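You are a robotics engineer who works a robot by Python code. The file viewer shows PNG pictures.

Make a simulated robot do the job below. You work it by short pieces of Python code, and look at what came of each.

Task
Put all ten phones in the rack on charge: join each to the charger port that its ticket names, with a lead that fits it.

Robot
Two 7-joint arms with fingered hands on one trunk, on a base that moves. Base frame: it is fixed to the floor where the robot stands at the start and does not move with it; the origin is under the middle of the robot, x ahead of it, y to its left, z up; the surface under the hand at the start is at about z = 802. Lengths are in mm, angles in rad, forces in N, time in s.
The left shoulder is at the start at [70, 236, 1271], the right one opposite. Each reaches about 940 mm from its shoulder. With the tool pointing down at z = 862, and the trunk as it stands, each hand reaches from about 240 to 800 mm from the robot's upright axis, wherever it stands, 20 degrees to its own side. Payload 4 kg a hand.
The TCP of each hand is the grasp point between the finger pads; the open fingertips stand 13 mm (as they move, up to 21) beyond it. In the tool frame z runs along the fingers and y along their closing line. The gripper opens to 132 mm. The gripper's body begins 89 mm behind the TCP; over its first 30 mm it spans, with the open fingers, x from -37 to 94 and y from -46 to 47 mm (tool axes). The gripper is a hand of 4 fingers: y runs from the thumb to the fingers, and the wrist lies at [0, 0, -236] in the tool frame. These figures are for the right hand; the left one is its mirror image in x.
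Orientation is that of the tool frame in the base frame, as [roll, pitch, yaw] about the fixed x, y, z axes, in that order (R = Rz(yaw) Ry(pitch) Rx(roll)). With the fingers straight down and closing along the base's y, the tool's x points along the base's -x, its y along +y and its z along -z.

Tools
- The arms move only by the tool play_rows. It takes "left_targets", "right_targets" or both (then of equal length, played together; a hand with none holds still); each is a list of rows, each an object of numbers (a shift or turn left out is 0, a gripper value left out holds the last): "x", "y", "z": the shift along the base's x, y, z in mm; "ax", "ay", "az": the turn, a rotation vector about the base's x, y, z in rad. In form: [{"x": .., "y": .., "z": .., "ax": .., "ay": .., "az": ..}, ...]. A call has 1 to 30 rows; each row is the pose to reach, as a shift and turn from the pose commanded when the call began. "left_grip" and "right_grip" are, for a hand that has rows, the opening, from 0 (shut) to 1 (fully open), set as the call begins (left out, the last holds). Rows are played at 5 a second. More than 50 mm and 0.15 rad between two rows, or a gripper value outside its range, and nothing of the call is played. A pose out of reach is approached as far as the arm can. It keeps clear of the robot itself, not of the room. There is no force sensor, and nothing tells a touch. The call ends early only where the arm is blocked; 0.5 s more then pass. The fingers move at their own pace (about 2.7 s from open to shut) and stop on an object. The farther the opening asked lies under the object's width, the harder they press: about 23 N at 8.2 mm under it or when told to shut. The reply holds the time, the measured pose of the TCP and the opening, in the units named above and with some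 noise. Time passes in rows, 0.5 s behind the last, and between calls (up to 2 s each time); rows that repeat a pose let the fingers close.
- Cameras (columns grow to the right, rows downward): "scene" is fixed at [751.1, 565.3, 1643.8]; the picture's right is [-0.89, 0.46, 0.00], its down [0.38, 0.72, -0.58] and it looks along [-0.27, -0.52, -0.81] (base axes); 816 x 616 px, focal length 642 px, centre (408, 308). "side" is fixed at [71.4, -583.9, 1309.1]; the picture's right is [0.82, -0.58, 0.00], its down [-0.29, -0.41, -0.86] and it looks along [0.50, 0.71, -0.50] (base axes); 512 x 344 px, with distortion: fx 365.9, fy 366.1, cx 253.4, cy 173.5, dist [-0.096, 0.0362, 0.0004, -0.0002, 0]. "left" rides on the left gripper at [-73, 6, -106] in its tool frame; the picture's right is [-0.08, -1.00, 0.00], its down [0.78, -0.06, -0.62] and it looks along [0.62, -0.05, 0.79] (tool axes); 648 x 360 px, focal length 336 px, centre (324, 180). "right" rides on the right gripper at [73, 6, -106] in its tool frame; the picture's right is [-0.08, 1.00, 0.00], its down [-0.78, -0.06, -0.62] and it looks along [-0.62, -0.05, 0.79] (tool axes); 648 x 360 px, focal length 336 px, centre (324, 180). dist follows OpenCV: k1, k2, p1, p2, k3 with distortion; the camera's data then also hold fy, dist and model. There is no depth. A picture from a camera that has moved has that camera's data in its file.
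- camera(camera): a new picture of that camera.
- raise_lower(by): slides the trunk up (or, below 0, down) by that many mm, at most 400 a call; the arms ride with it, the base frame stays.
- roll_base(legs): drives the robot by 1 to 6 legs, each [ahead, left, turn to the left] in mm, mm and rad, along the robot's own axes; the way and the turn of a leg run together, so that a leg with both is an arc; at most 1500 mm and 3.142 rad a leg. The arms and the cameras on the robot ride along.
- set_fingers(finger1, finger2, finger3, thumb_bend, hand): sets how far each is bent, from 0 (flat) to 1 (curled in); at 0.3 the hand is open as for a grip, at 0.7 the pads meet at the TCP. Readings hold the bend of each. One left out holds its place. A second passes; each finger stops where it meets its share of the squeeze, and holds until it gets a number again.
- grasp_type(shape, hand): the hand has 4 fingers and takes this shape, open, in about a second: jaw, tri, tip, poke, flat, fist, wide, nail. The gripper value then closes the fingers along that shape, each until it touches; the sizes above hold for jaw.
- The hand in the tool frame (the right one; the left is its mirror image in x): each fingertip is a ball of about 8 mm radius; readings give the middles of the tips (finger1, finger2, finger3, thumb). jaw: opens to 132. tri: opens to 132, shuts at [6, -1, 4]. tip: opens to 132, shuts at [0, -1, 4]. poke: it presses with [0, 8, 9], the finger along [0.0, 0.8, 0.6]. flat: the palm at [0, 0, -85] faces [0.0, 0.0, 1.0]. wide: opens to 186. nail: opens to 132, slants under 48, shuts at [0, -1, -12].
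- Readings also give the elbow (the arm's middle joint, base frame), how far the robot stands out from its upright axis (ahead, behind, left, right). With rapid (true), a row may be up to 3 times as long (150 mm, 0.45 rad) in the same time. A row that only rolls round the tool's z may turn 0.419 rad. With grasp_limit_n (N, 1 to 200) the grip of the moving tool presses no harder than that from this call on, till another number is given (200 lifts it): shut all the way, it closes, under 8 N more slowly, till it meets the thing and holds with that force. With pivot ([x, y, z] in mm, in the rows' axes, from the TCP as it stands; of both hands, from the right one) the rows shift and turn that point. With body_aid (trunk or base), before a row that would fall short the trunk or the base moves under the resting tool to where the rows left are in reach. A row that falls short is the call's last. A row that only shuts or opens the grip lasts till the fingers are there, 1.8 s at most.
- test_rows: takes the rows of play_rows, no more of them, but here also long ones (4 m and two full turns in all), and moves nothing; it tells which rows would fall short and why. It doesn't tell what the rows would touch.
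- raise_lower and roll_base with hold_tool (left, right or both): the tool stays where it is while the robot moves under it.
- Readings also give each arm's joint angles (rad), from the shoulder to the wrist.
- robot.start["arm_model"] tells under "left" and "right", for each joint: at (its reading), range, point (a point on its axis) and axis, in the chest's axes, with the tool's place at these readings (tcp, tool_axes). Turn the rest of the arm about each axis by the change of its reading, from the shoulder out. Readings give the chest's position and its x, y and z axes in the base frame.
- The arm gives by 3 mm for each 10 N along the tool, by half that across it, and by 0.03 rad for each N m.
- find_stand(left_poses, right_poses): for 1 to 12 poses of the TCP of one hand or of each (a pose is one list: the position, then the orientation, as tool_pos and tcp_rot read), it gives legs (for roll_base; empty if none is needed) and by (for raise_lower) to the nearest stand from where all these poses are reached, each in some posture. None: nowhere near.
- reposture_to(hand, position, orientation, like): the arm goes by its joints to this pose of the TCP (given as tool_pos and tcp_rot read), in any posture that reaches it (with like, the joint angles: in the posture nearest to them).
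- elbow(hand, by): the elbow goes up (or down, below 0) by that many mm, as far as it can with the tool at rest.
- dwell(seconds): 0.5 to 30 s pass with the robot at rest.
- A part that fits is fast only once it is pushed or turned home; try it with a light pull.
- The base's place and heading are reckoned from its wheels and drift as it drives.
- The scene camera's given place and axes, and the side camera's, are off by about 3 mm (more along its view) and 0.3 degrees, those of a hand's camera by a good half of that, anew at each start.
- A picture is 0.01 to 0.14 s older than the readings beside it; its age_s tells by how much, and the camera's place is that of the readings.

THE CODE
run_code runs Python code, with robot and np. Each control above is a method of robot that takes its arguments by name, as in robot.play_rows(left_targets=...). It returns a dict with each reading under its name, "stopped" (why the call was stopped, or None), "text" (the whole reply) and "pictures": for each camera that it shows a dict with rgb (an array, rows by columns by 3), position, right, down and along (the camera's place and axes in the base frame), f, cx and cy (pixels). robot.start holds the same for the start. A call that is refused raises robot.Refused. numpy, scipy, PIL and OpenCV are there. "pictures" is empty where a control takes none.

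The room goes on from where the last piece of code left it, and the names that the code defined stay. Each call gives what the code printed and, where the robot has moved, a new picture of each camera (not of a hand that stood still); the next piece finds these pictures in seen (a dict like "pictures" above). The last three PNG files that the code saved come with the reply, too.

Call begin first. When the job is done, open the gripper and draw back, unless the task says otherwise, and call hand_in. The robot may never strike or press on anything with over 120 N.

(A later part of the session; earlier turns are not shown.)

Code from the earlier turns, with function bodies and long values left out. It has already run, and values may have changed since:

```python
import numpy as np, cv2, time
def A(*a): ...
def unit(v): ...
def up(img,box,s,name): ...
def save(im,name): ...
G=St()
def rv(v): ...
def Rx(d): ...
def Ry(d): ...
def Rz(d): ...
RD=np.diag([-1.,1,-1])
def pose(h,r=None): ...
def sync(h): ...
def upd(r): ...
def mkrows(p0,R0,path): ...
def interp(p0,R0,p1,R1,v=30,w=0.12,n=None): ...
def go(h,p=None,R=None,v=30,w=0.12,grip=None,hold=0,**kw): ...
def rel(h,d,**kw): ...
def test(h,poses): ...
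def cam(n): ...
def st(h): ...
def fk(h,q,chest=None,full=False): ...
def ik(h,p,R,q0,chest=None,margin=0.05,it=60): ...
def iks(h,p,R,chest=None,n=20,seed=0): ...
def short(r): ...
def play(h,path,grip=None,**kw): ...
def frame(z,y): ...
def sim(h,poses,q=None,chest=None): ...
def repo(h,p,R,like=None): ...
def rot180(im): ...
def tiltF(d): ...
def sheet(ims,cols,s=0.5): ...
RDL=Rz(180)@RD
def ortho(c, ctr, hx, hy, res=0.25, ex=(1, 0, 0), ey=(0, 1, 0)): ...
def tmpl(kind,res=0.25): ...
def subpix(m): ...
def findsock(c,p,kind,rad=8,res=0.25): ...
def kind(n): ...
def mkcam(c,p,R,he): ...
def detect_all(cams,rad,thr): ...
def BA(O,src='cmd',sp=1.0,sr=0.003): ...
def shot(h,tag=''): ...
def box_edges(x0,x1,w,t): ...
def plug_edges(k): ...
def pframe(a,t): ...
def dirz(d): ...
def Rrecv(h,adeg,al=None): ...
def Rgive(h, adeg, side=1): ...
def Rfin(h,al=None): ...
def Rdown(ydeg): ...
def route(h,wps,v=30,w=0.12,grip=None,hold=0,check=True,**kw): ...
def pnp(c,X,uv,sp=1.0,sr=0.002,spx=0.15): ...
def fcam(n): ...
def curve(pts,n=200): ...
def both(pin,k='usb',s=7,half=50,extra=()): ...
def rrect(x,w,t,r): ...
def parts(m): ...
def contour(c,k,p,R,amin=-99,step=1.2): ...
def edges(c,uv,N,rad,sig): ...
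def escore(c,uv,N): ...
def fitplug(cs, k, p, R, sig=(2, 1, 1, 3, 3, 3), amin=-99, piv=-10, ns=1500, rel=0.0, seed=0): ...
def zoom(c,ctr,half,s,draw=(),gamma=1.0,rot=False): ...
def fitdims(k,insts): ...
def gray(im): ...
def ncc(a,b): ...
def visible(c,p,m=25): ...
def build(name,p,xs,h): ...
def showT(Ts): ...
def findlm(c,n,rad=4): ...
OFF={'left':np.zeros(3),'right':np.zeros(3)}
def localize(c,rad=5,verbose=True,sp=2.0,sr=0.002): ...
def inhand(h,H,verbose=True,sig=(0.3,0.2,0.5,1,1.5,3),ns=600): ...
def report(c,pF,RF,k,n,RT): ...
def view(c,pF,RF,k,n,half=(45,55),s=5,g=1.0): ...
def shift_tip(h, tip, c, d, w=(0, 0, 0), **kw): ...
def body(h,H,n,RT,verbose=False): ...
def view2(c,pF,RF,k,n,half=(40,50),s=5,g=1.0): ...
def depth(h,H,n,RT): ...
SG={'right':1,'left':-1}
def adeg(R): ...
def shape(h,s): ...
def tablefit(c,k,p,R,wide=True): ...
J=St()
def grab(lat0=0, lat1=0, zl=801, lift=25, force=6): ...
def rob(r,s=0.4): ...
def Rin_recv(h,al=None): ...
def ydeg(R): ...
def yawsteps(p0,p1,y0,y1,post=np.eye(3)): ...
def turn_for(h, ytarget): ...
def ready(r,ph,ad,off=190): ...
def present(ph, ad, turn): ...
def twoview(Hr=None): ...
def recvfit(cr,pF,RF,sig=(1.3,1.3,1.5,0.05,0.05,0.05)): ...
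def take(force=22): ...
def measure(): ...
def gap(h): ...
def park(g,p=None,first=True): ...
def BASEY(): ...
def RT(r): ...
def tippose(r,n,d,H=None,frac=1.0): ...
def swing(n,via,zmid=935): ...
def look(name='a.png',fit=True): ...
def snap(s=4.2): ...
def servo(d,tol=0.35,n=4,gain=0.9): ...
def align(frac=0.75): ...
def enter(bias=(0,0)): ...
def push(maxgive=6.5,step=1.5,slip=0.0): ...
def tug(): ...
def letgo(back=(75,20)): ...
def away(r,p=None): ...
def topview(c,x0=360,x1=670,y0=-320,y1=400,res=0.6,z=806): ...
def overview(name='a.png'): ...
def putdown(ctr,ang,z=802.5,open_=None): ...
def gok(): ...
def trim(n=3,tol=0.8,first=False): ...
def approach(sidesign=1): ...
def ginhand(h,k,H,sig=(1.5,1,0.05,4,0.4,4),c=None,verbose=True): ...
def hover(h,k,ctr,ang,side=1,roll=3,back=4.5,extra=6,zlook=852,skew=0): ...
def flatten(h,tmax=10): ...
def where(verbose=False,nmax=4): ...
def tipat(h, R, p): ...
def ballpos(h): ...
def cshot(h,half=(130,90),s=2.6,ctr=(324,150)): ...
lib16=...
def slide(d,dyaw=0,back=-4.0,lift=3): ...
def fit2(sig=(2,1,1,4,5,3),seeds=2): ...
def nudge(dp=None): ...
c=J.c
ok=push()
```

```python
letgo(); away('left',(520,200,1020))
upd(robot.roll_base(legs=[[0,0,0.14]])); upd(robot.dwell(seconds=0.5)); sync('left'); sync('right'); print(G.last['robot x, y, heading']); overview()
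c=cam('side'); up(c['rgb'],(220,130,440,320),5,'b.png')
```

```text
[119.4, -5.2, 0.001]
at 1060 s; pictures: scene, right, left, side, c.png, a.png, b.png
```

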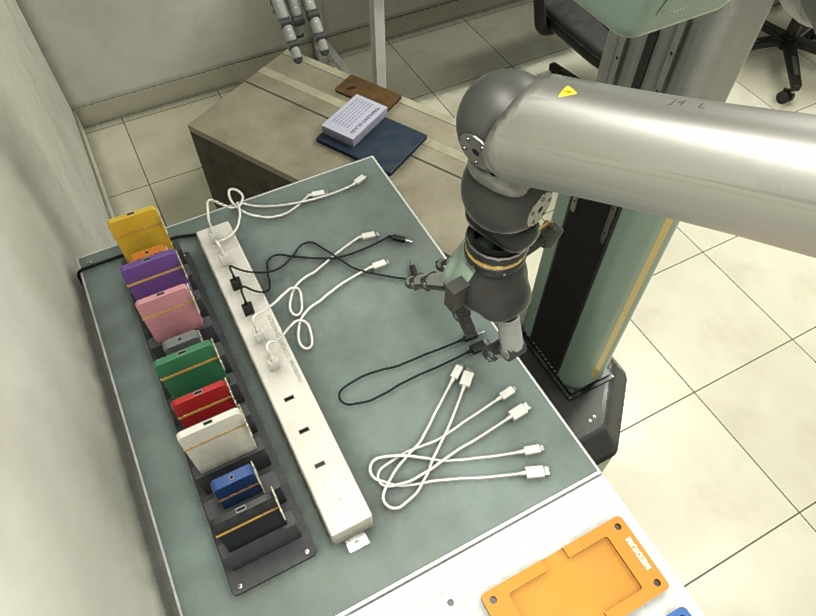

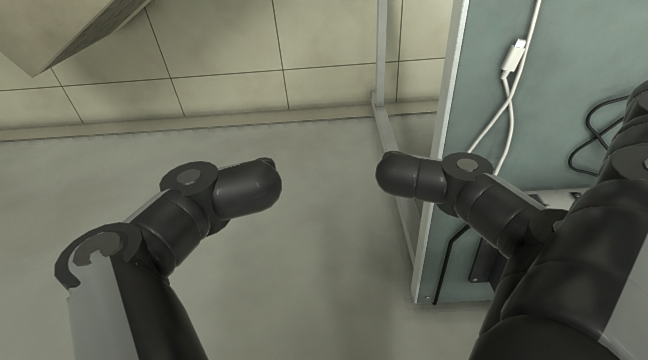

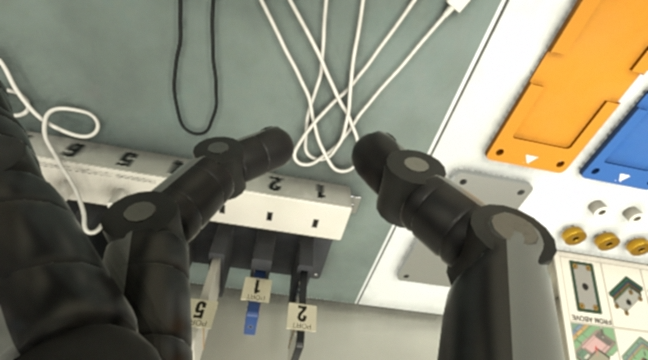

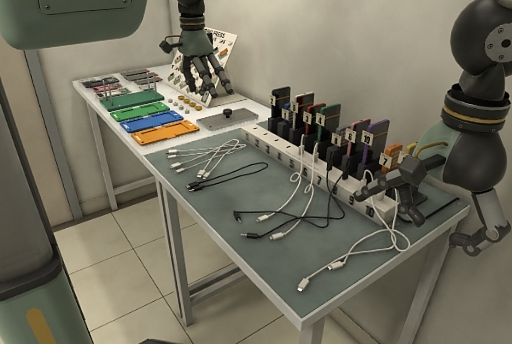

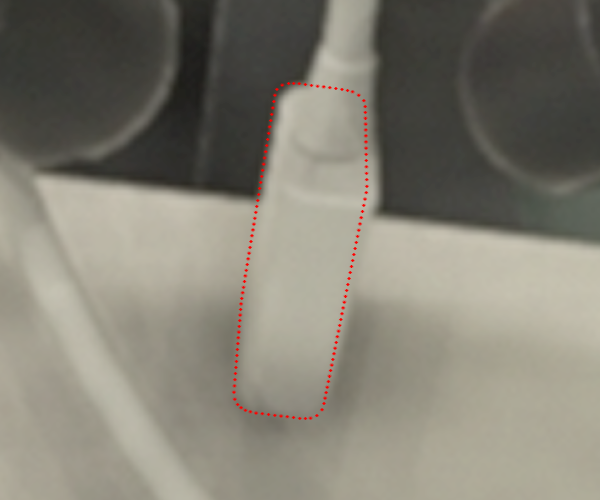

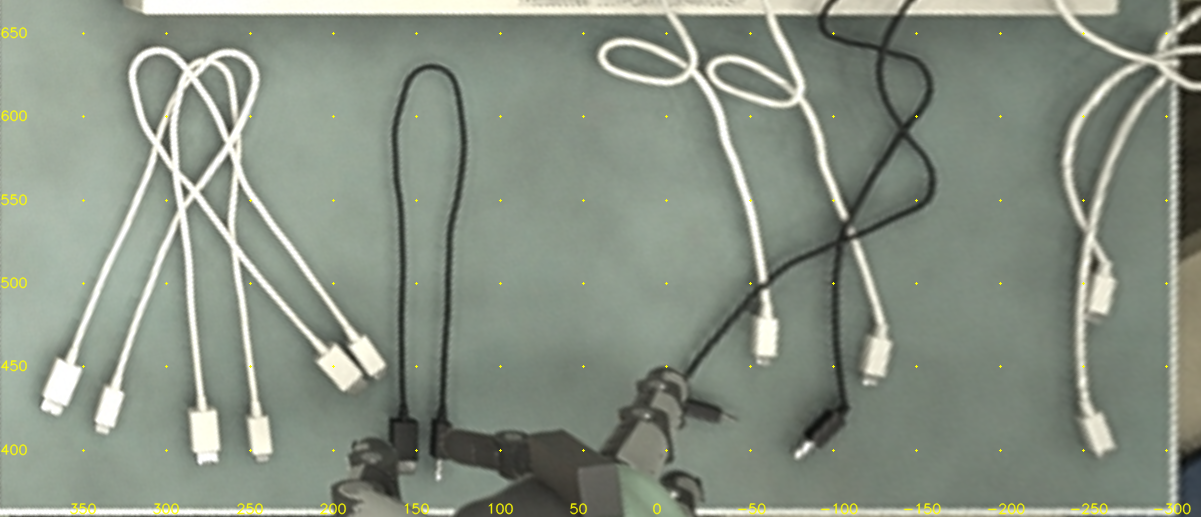

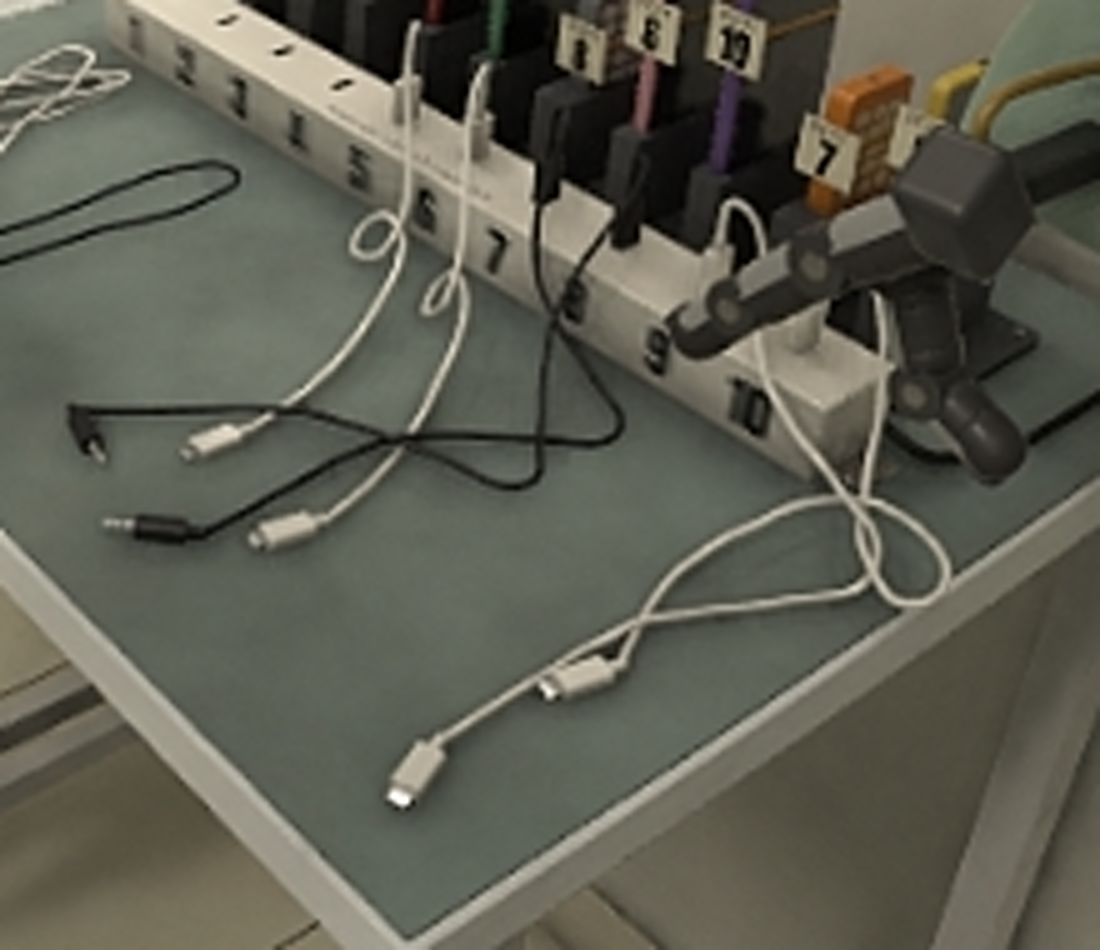

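```python
upd(robot.roll_base(legs=[[0,110,0]])); upd(robot.dwell(seconds=0.5)); sync('left'); sync('right'); print(G.last['robot x, y, heading'],G.last['chest position'])
shape('left','nail')
route('left',[((520,270,960),RDL)],v=25,hold=2,grip=0.5); c=localize(shot('left'),rad=8)
save(cv2.resize(c['rgb'][::-1,::-1],None,fx=2,fy=2,interpolation=cv2.INTER_CUBIC),'a.png'); save(topview(c,480,680,160,380,0.25),'b.png')
```

```text
[118.8, 99.7, 0.0] [122.1, 102.0, 1413.8]
loc P1:0.1 P2:0.1 P3:0.2 P4:0.1 D1:0.2 D2:0.1 D3:0.2 Tblue:0.1 d [0.62 2.29 0.67] [0.01 0.02 0.07]
at 1066 s; pictures: scene, right, left, side, a.png, b.png
```

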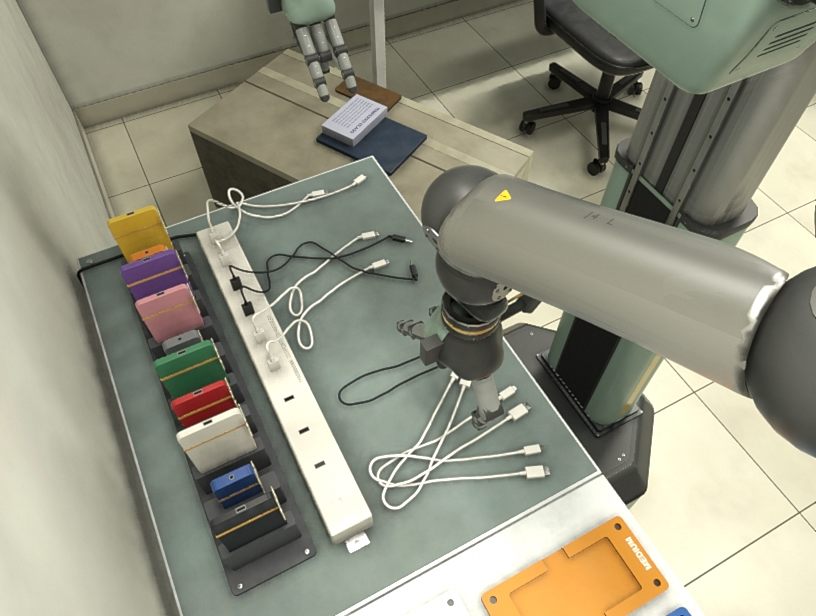

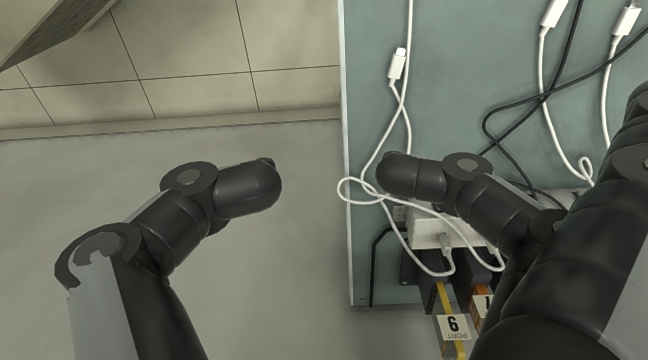

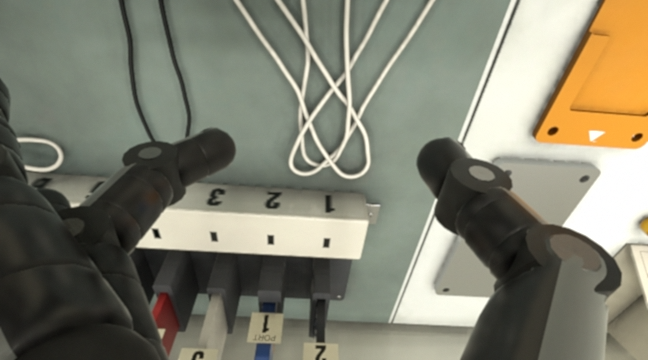

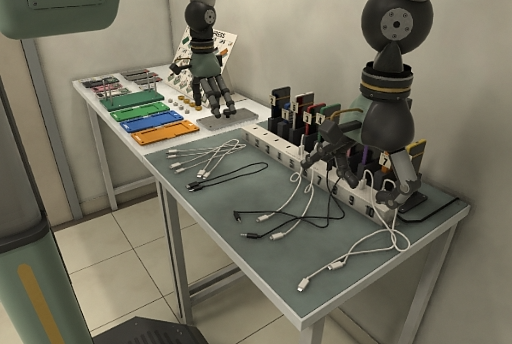

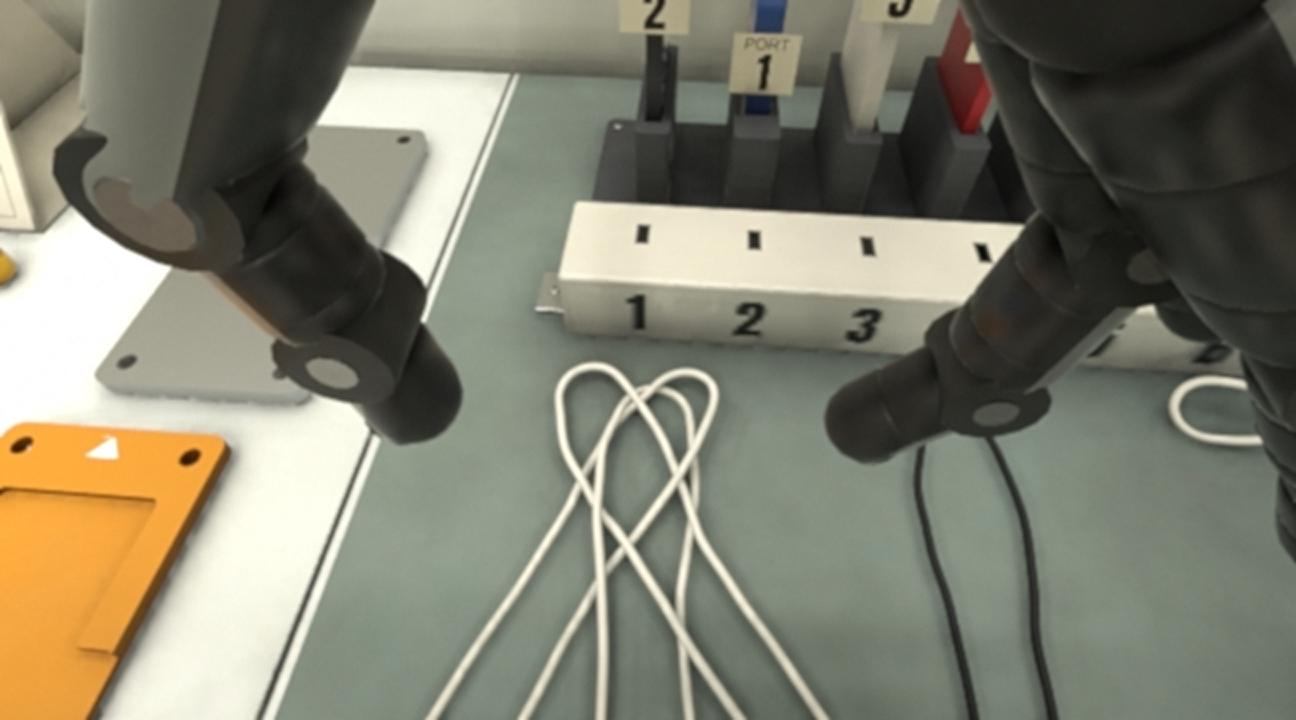

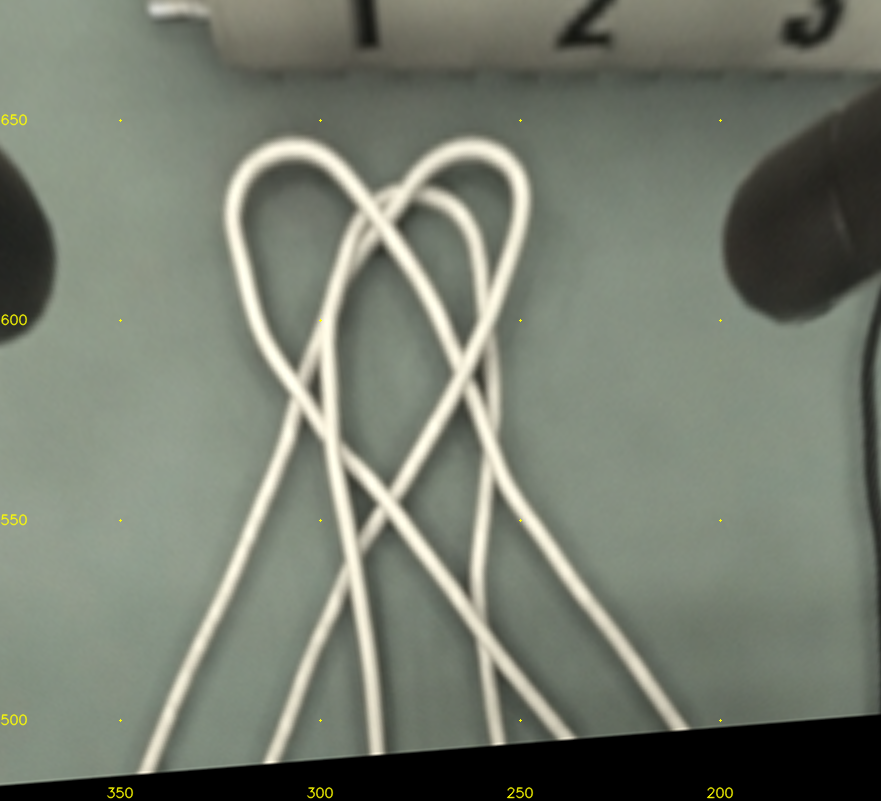

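```python
OFF['left']=A(0.6,2.3,0.7); OFF['right']=A(0.6,2.3,0.7)
lib16+=r'''
def poke(h,p0,p1,yd=None,z=814.5,roll=22,zup=850):
    # push with the thumb: ball centre from p0 to p1 (reading frame x,y)
    yd=90*SG[h] if yd is None else yd; Rp=Rdown(yd)@Rx(roll); shape(h,'poke'); pc=G.cmd[h][0]
    y0,d=turn_for(h,yd)
    wps=[] if pc[2]>zup else [(A(pc[0],pc[1],zup),G.cmd[h][1])]
    if abs(d)>60: wps+=yawsteps(A(pc[0],pc[1],max(pc[2],900)),A(p0[0],p0[1],900),y0,y0+d)
    route(h,wps+[(tipat(h,Rp,(p0[0],p0[1],max(zup,min(pc[2],890)))),Rp),(tipat(h,Rp,(p0[0],p0[1],834)),Rp)],v=18,hold=2)
    e=ballpos(h)-A(p0[0],p0[1],834); e[2]=0; e*=0.5
    go(h,tipat(h,Rp,A(p0[0],p0[1],z)-e),v=3,hold=1); print('down',ballpos(h))
    go(h,tipat(h,Rp,A(p1[0],p1[1],z)-e),v=2.5,hold=1); print('end',ballpos(h)); u=unit(A(p1)-A(p0))
    rel(h,(-3*u[0],-3*u[1],1),v=2); rel(h,(0,0,zup-z),v=8)
def peek(h,ctr,z=885,half=(70,110),name='a.png',dx=None,res=0.22):
    R=RD if h=='right' else RDL; dx=(25 if G.last[h+'_shape']=='poke' else -30) if dx is None else dx
    y0,d=turn_for(h,90*SG[h]); route(h,yawsteps(G.cmd[h][0],A(ctr[0]+dx,ctr[1],z),y0,y0+d),v=20,hold=2); c=shot(h)
    save(topview(c,ctr[0]-half[0],ctr[0]+half[0],ctr[1]-half[1],ctr[1]+half[1],res),name); return c
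'''
exec(lib16); open('lib16.py','w').write(lib16)
c=peek('left',(425,235),z=880,dx=-35)
for k,p,a in [('usb',(400,276),183),('c',(397,242),183),('usb',(440,188),217),('c',(447,172),217)]:
    p,R,x,s=tablefit(c,k,A(*p,804),pframe(dirz(a),[0,0,1])); print(k,p,adeg(R),s)
```

```text
usb [400.43 274.31 804.54] 186.437715601528 5.822158128418865
c [398.44 240.54 804.03] 187.45436712169467 5.644812974965157
usb [441.36 186.86 804.54] 221.54866544591155 4.447125255259588
c [442.14 187.18 803.98] 214.9834809363116 4.477091432721444
at 1068 s; pictures: scene, left, side, a.png
```

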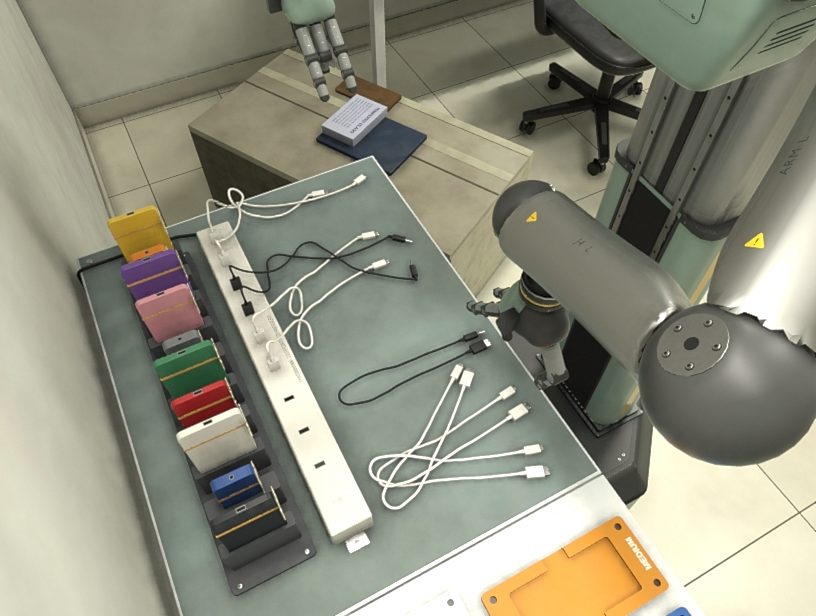

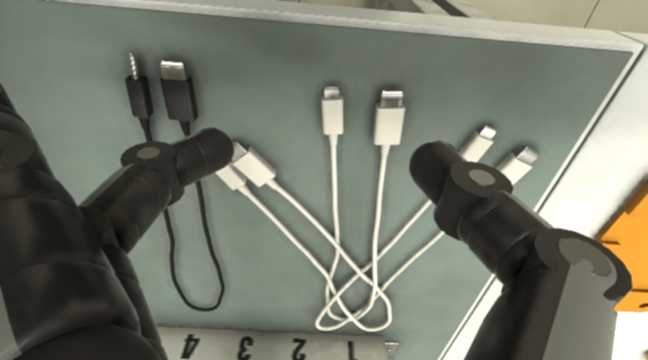

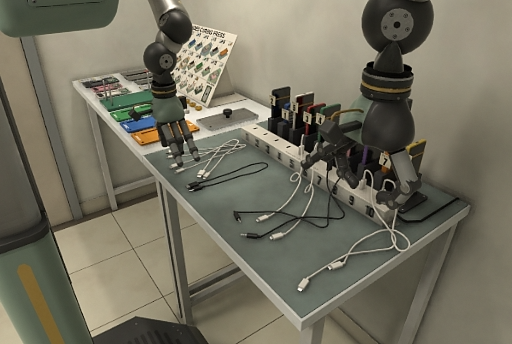

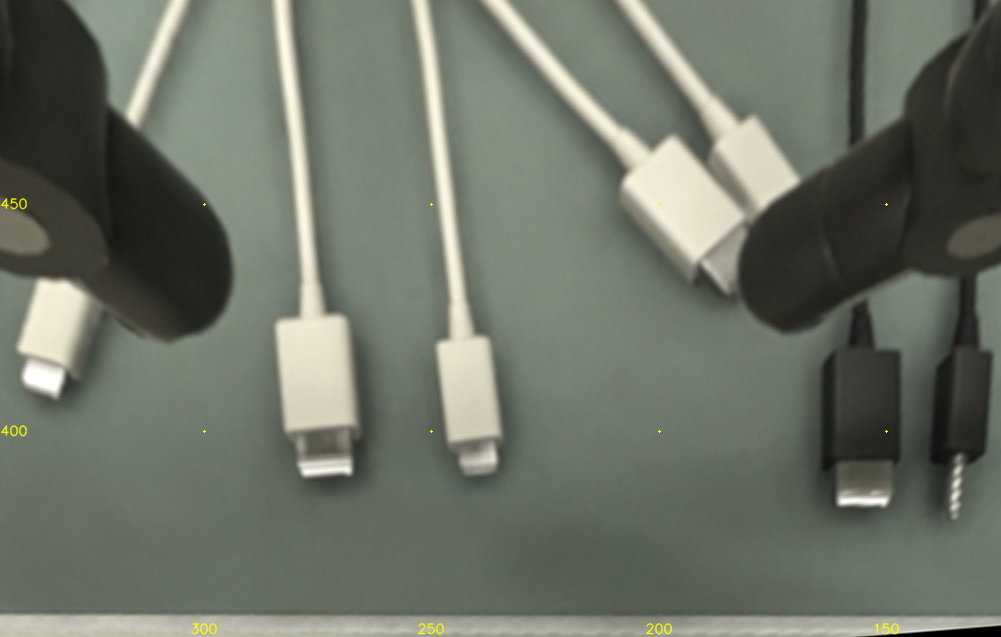

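```python
poke('left',(412,258),(415,226))
route('left',[((395,270,890),RDL)],v=15)
hover('left','usb',(412,276),186,side=1,roll=4,back=4.5,extra=5)
```

```text
down [412.61 255.62 814.92]
end [417.31 223.53 814.56]
look [399.62 273.31 804.53] 185.29867675676465 6.29
hover [402.02 274.39 804.6 ] 185.27402201283053 5.69 [-2.49 -0.84  0.    0.57 -0.55 -0.02]
at 1087 s; pictures: scene, left, side, a.png
```

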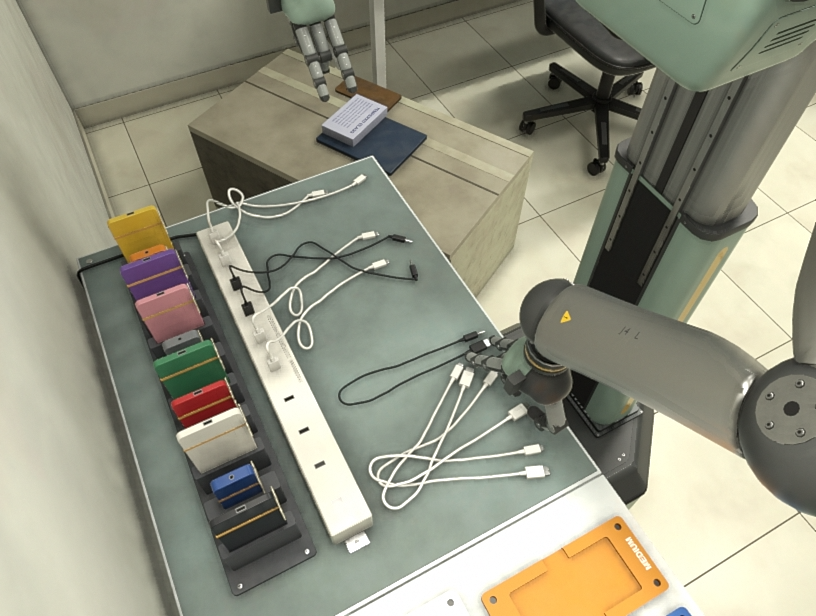

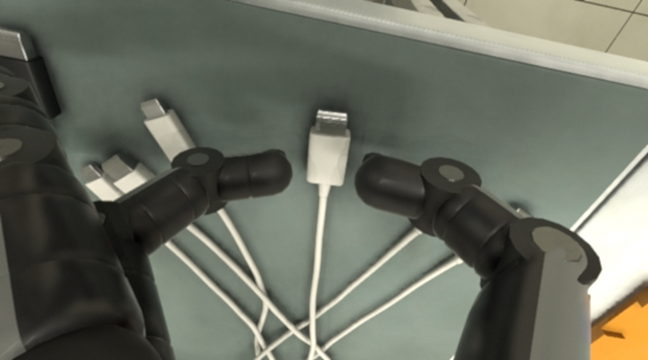

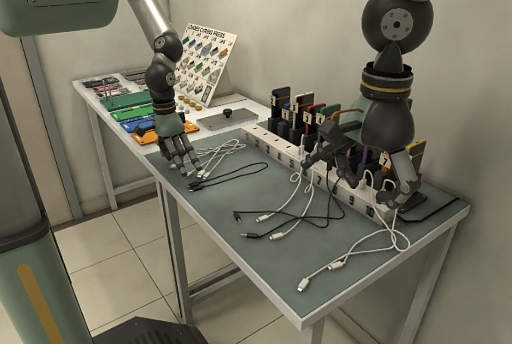

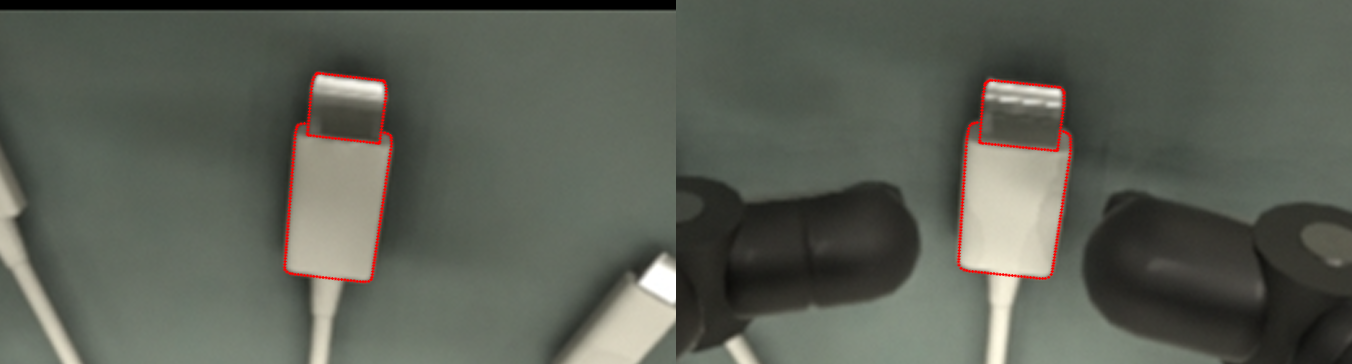

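```python
grab(); print(gok())
```

```text
landed z 799.9
closed 11.9 z 801.3
in giver [-4.52 -0.75 -2.04] rot [-1.99 -0.71 -0.43] 3.93 w 11.2
True
at 1094 s; pictures: scene, left, side, b.png
```

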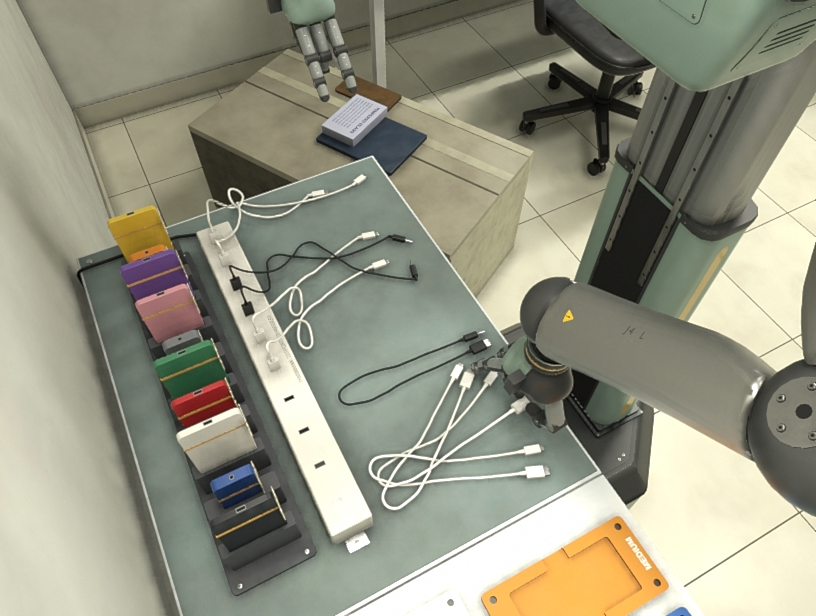

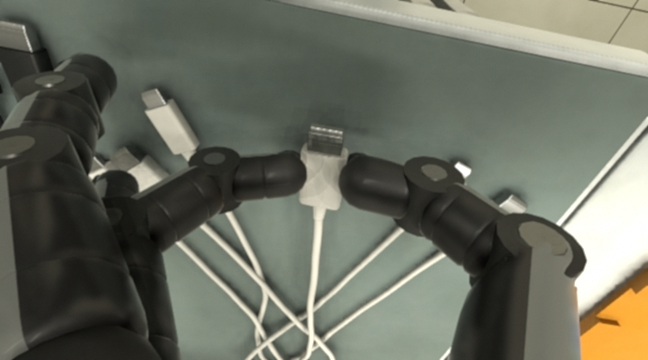

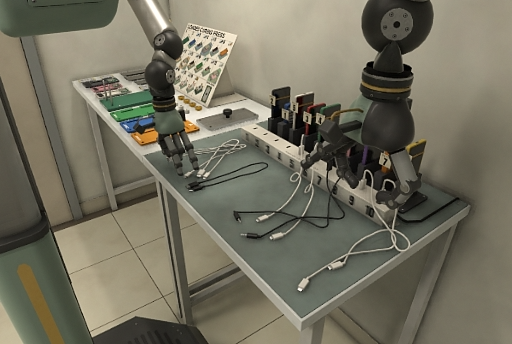

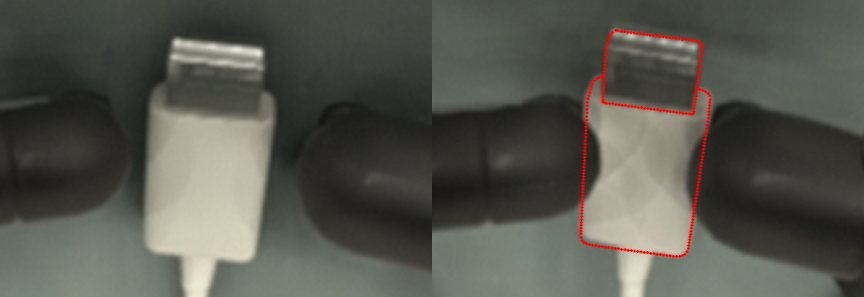

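```python
ph=A(505,225,945); ready('right',ph,55); present(ph,55,-1); approach(); fit2()
```

```text
in giver [-5.65 -0.92 -2.11] rot [-0.56 -0.65 -1.23] 3.66 w 10.6
giver [-5.68 -1.02 -2.13] recv offset [ 0.61 -0.59  1.14] 4.51 dp 17.0 to go [14.38 -0.81  0.92]
giver [-6.45 -1.01 -3.49] recv offset [-1.44  0.92  0.67] 3.83 dp 17.8 to go [-2.24  2.68  0.62]
giver [-6.44 -0.98 -3.48] recv offset [-1.68  1.09  1.08] 4.07 dp 17.7 to go [-1.46  0.39 -0.14]
giver [-6.43 -0.96 -3.47] recv offset [ 0.04 -0.02 -0.08] 3.85 dp 17.7 to go [ 1.37 -1.15  0.56]
fit2 [ 0.2  -0.03 -0.15  0.31 -3.13 -0.18  0.09  0.47  0.58] 3.75 giver [-6.62 -0.98 -3.6 ] pinch in plug [-19.75   0.96  -0.28] rot [-2.73 -3.23  0.84]
at 1119 s; pictures: scene, right, left, side, a.png
```

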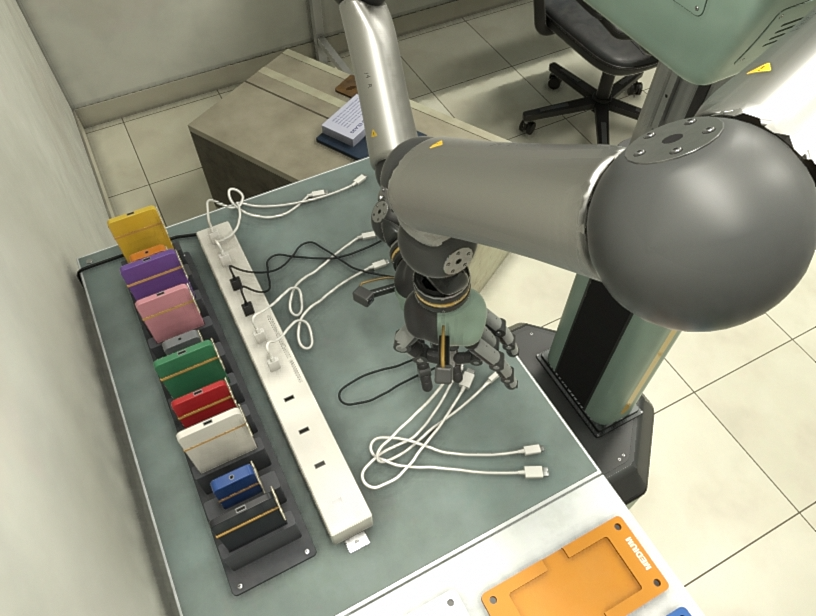

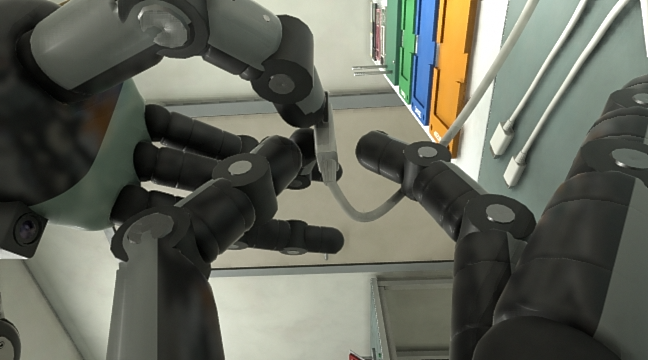

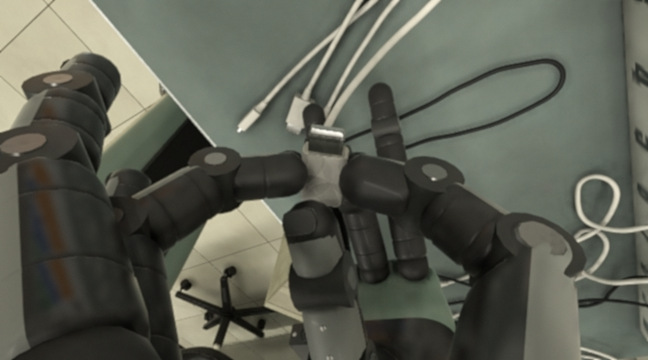

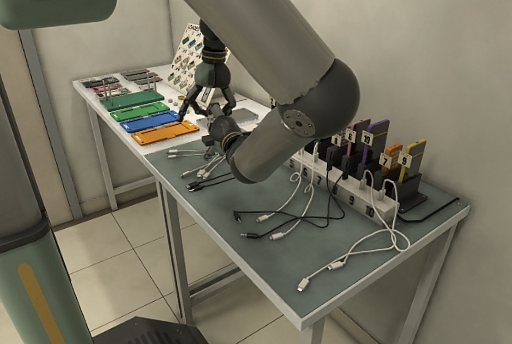

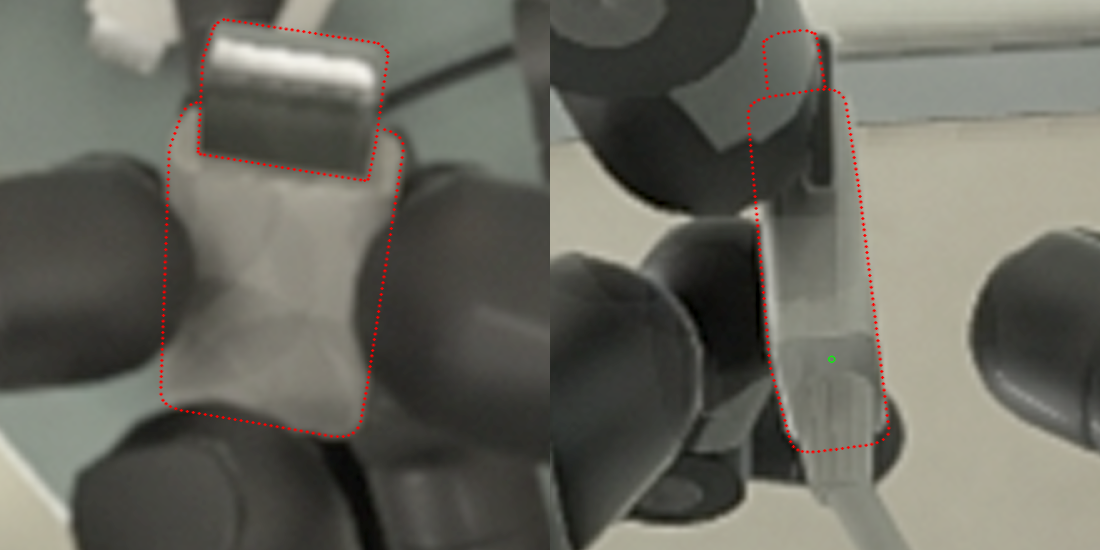

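```python
nudge(18.0); fit2(sig=(1.2,0.7,0.7,2,3,2),seeds=1)
if np.abs(J.pin[1:]).max()<1.6 and -19.5<J.pin[0]<-16:
    take(); park('left',(450,520,1030))
```

```text
nudge [ 1.75 -0.96  0.28]
fit2 [-0.11  0.   -0.13 -0.41  0.21  0.08  0.05  0.63  1.22] 3.69 giver [-6.52 -1.   -3.44] pinch in plug [-19.12  -0.03   0.68] rot [-3.14 -3.01  0.91]
receiver gap 19.4 1.2
receiver gap 18.1 [[23.4, 77.3, 3.6], [0.2, 8.5, 5.7], [-23.0, 80.0, 3.4], [-0.1, -9.6, 2.8]]
in receiver [18.37 -0.22 -0.49] rot [-2.99 -2.98  0.67] rel [ 0.23 -0.91  1.19] 3.76
at 1135 s; pictures: scene, right, left, side, a.png, b.png
```

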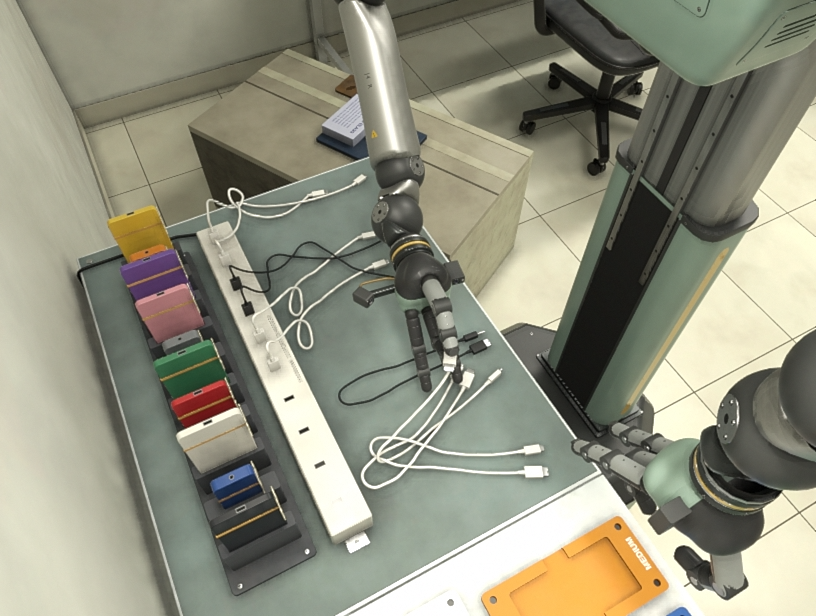

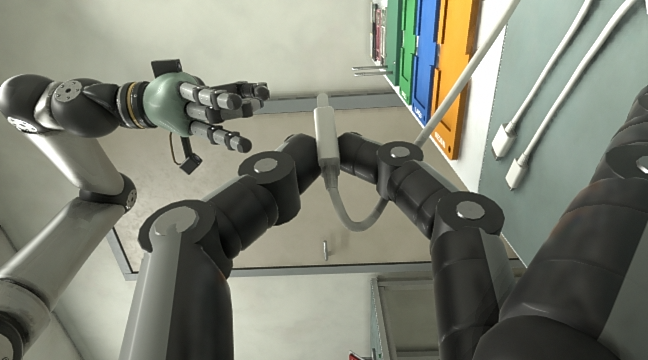

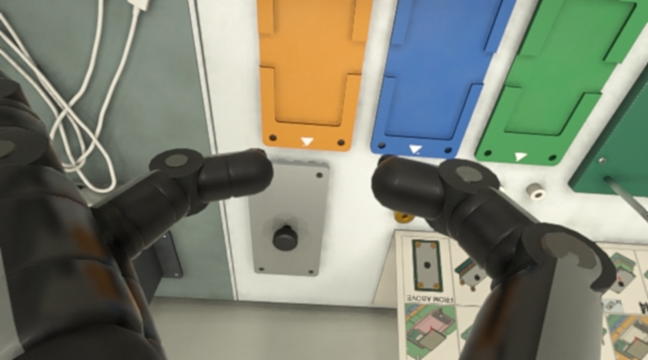

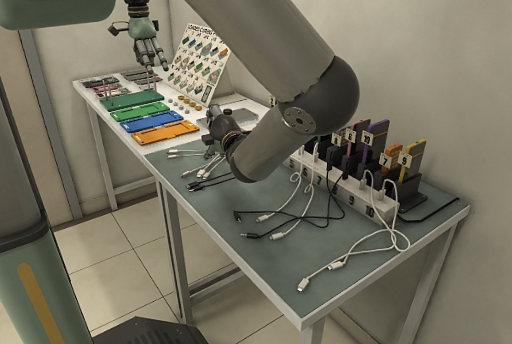

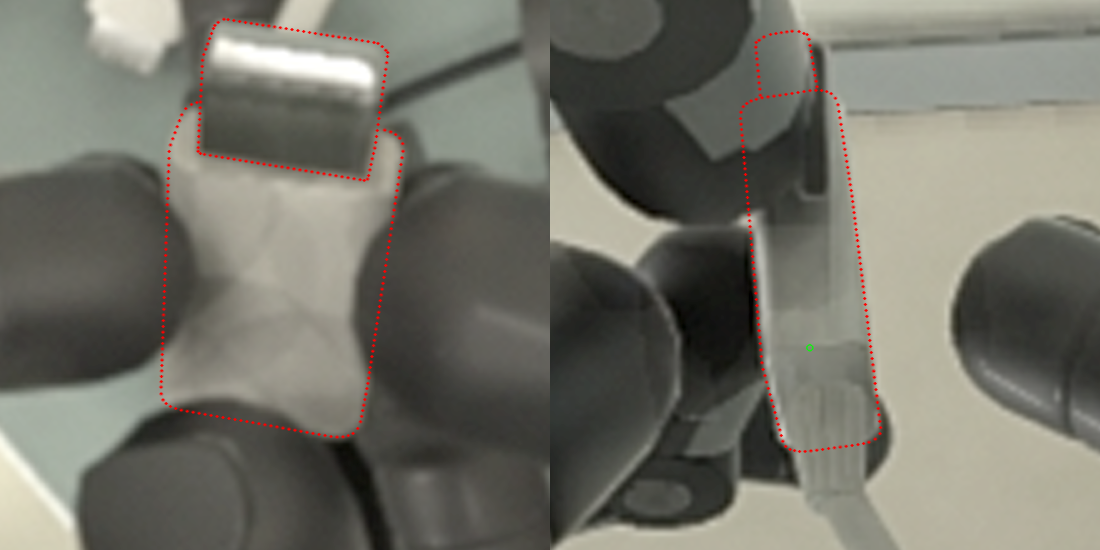

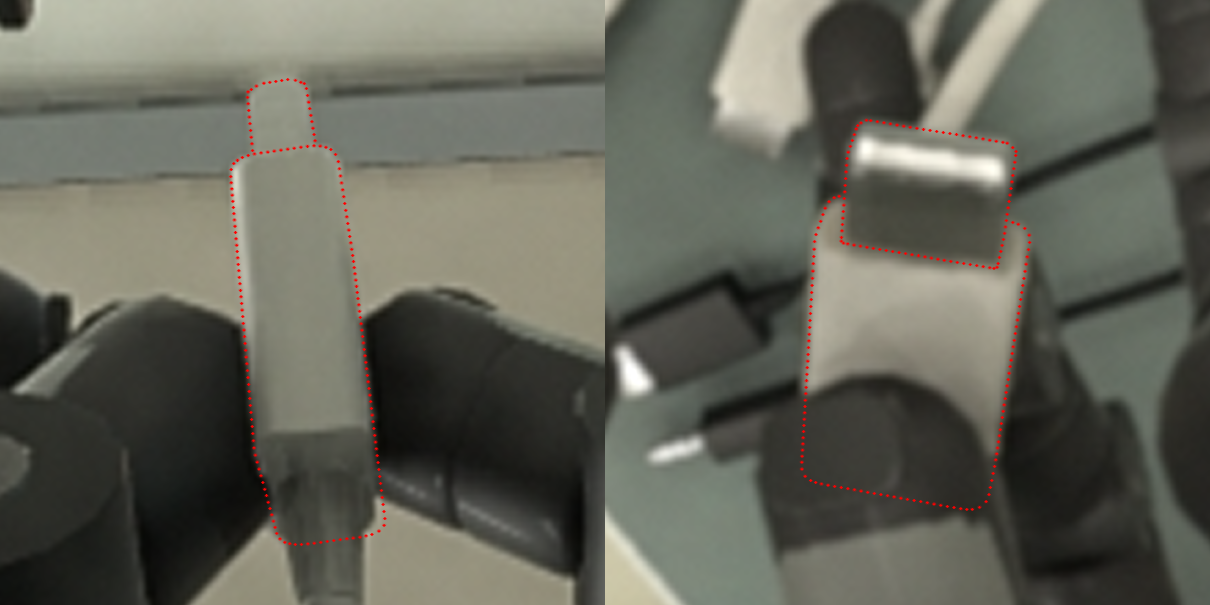

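```python
swing('P4',[(-5,25,38),(-2,15,12),(-2,0,10)])
```

```text
loc P3:0.1 D6:0.2 Tred:0.2 Tpink:0.1 d [ 0.84  1.78 -0.36] [ 0.11 -0.08 -0.07]
fit [-0.01  0.01 -0.34 -1.29 -1.81 -1.01] 5.6
tip-socket [-2.31 -0.08  9.06] tilt [-3.    1.08  1.44]
at 1150 s; pictures: scene, right, side, a.png
```

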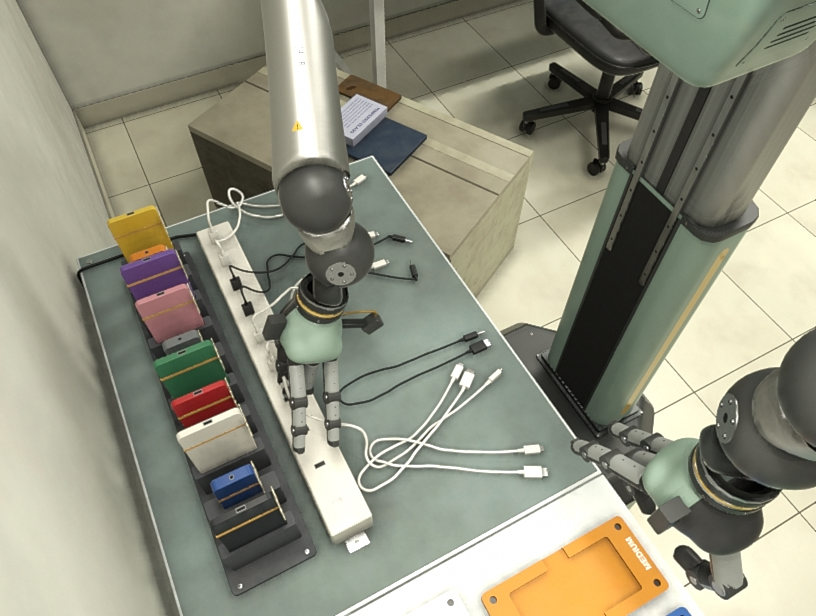

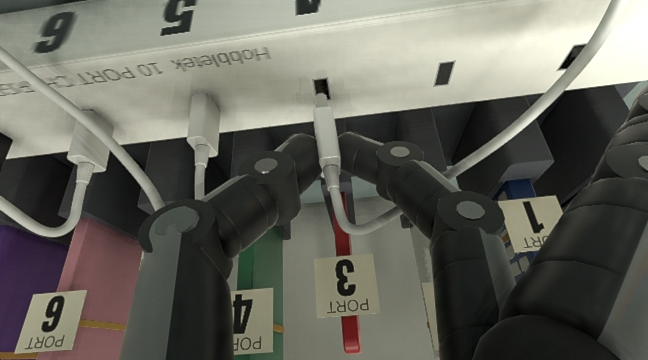

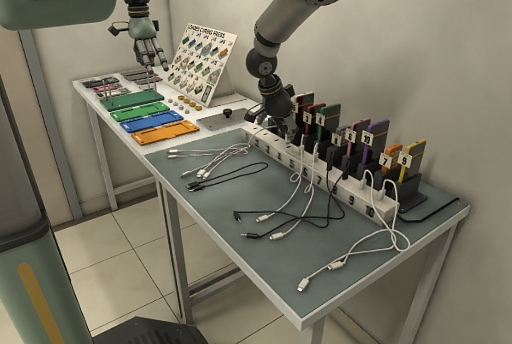

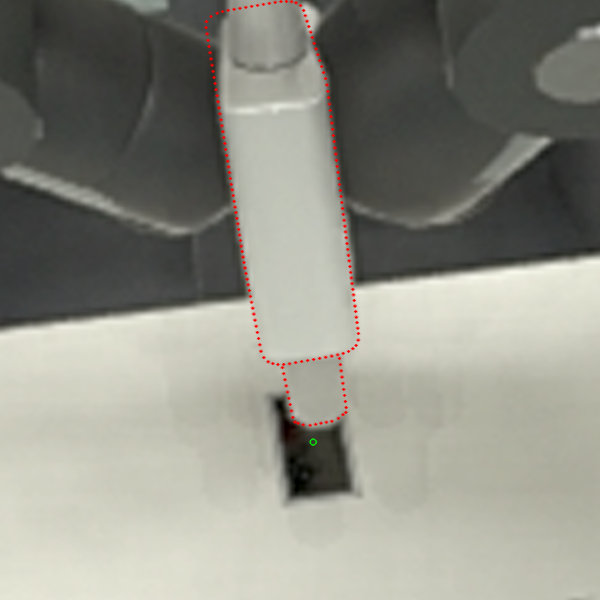

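```python
align(); enter()
if J.e[2]<-0.9 and (J.lag-J.b0)[2]<1.6:
    ok=push(); print(ok)
    if ok and tug()<1.2: letgo(); away('right',(480,-100,1020))
```

```text
loc P3:0.1 D5:0.1 D6:0.1 Tred:0.2 d [0.64 1.8  0.45] [ 0.02 -0.07 -0.01]
fit [-0.01  0.01  0.    0.03  0.02  0.06] 5.83
tip-socket [-3.01  0.31  4.6 ] tilt [-0.75 -0.01 -0.24]
at [-1.83  0.05  1.97] lag [ 0.91  2.69 -0.62] n 5
at [0.14 0.1  0.07] lag [ 0.99  2.8  -0.48] n 5
in  [ 0.15  0.17 -1.66] give [-0.08  0.24  0.41]
push [-0.09  0.25 -2.09] give 1.5
push [ 0.48  0.24 -2.76] give 2.3
push [ 0.71  0.29 -2.95] give 3.6
push [ 0.75  0.37 -3.47] give 4.6
push [ 0.7   0.4  -3.64] give 5.9
push [ 0.86  0.42 -3.93] give 7.1
push [ 0.62  0.27 -4.15] give 8.4
push [ 0.83  0.46 -4.46] give 9.6
relaxed [-0.17 -0.28 -3.2 ] give [0.68 0.51 1.27]
False
at 1165 s; pictures: scene, right, side, a.png, b.png
```

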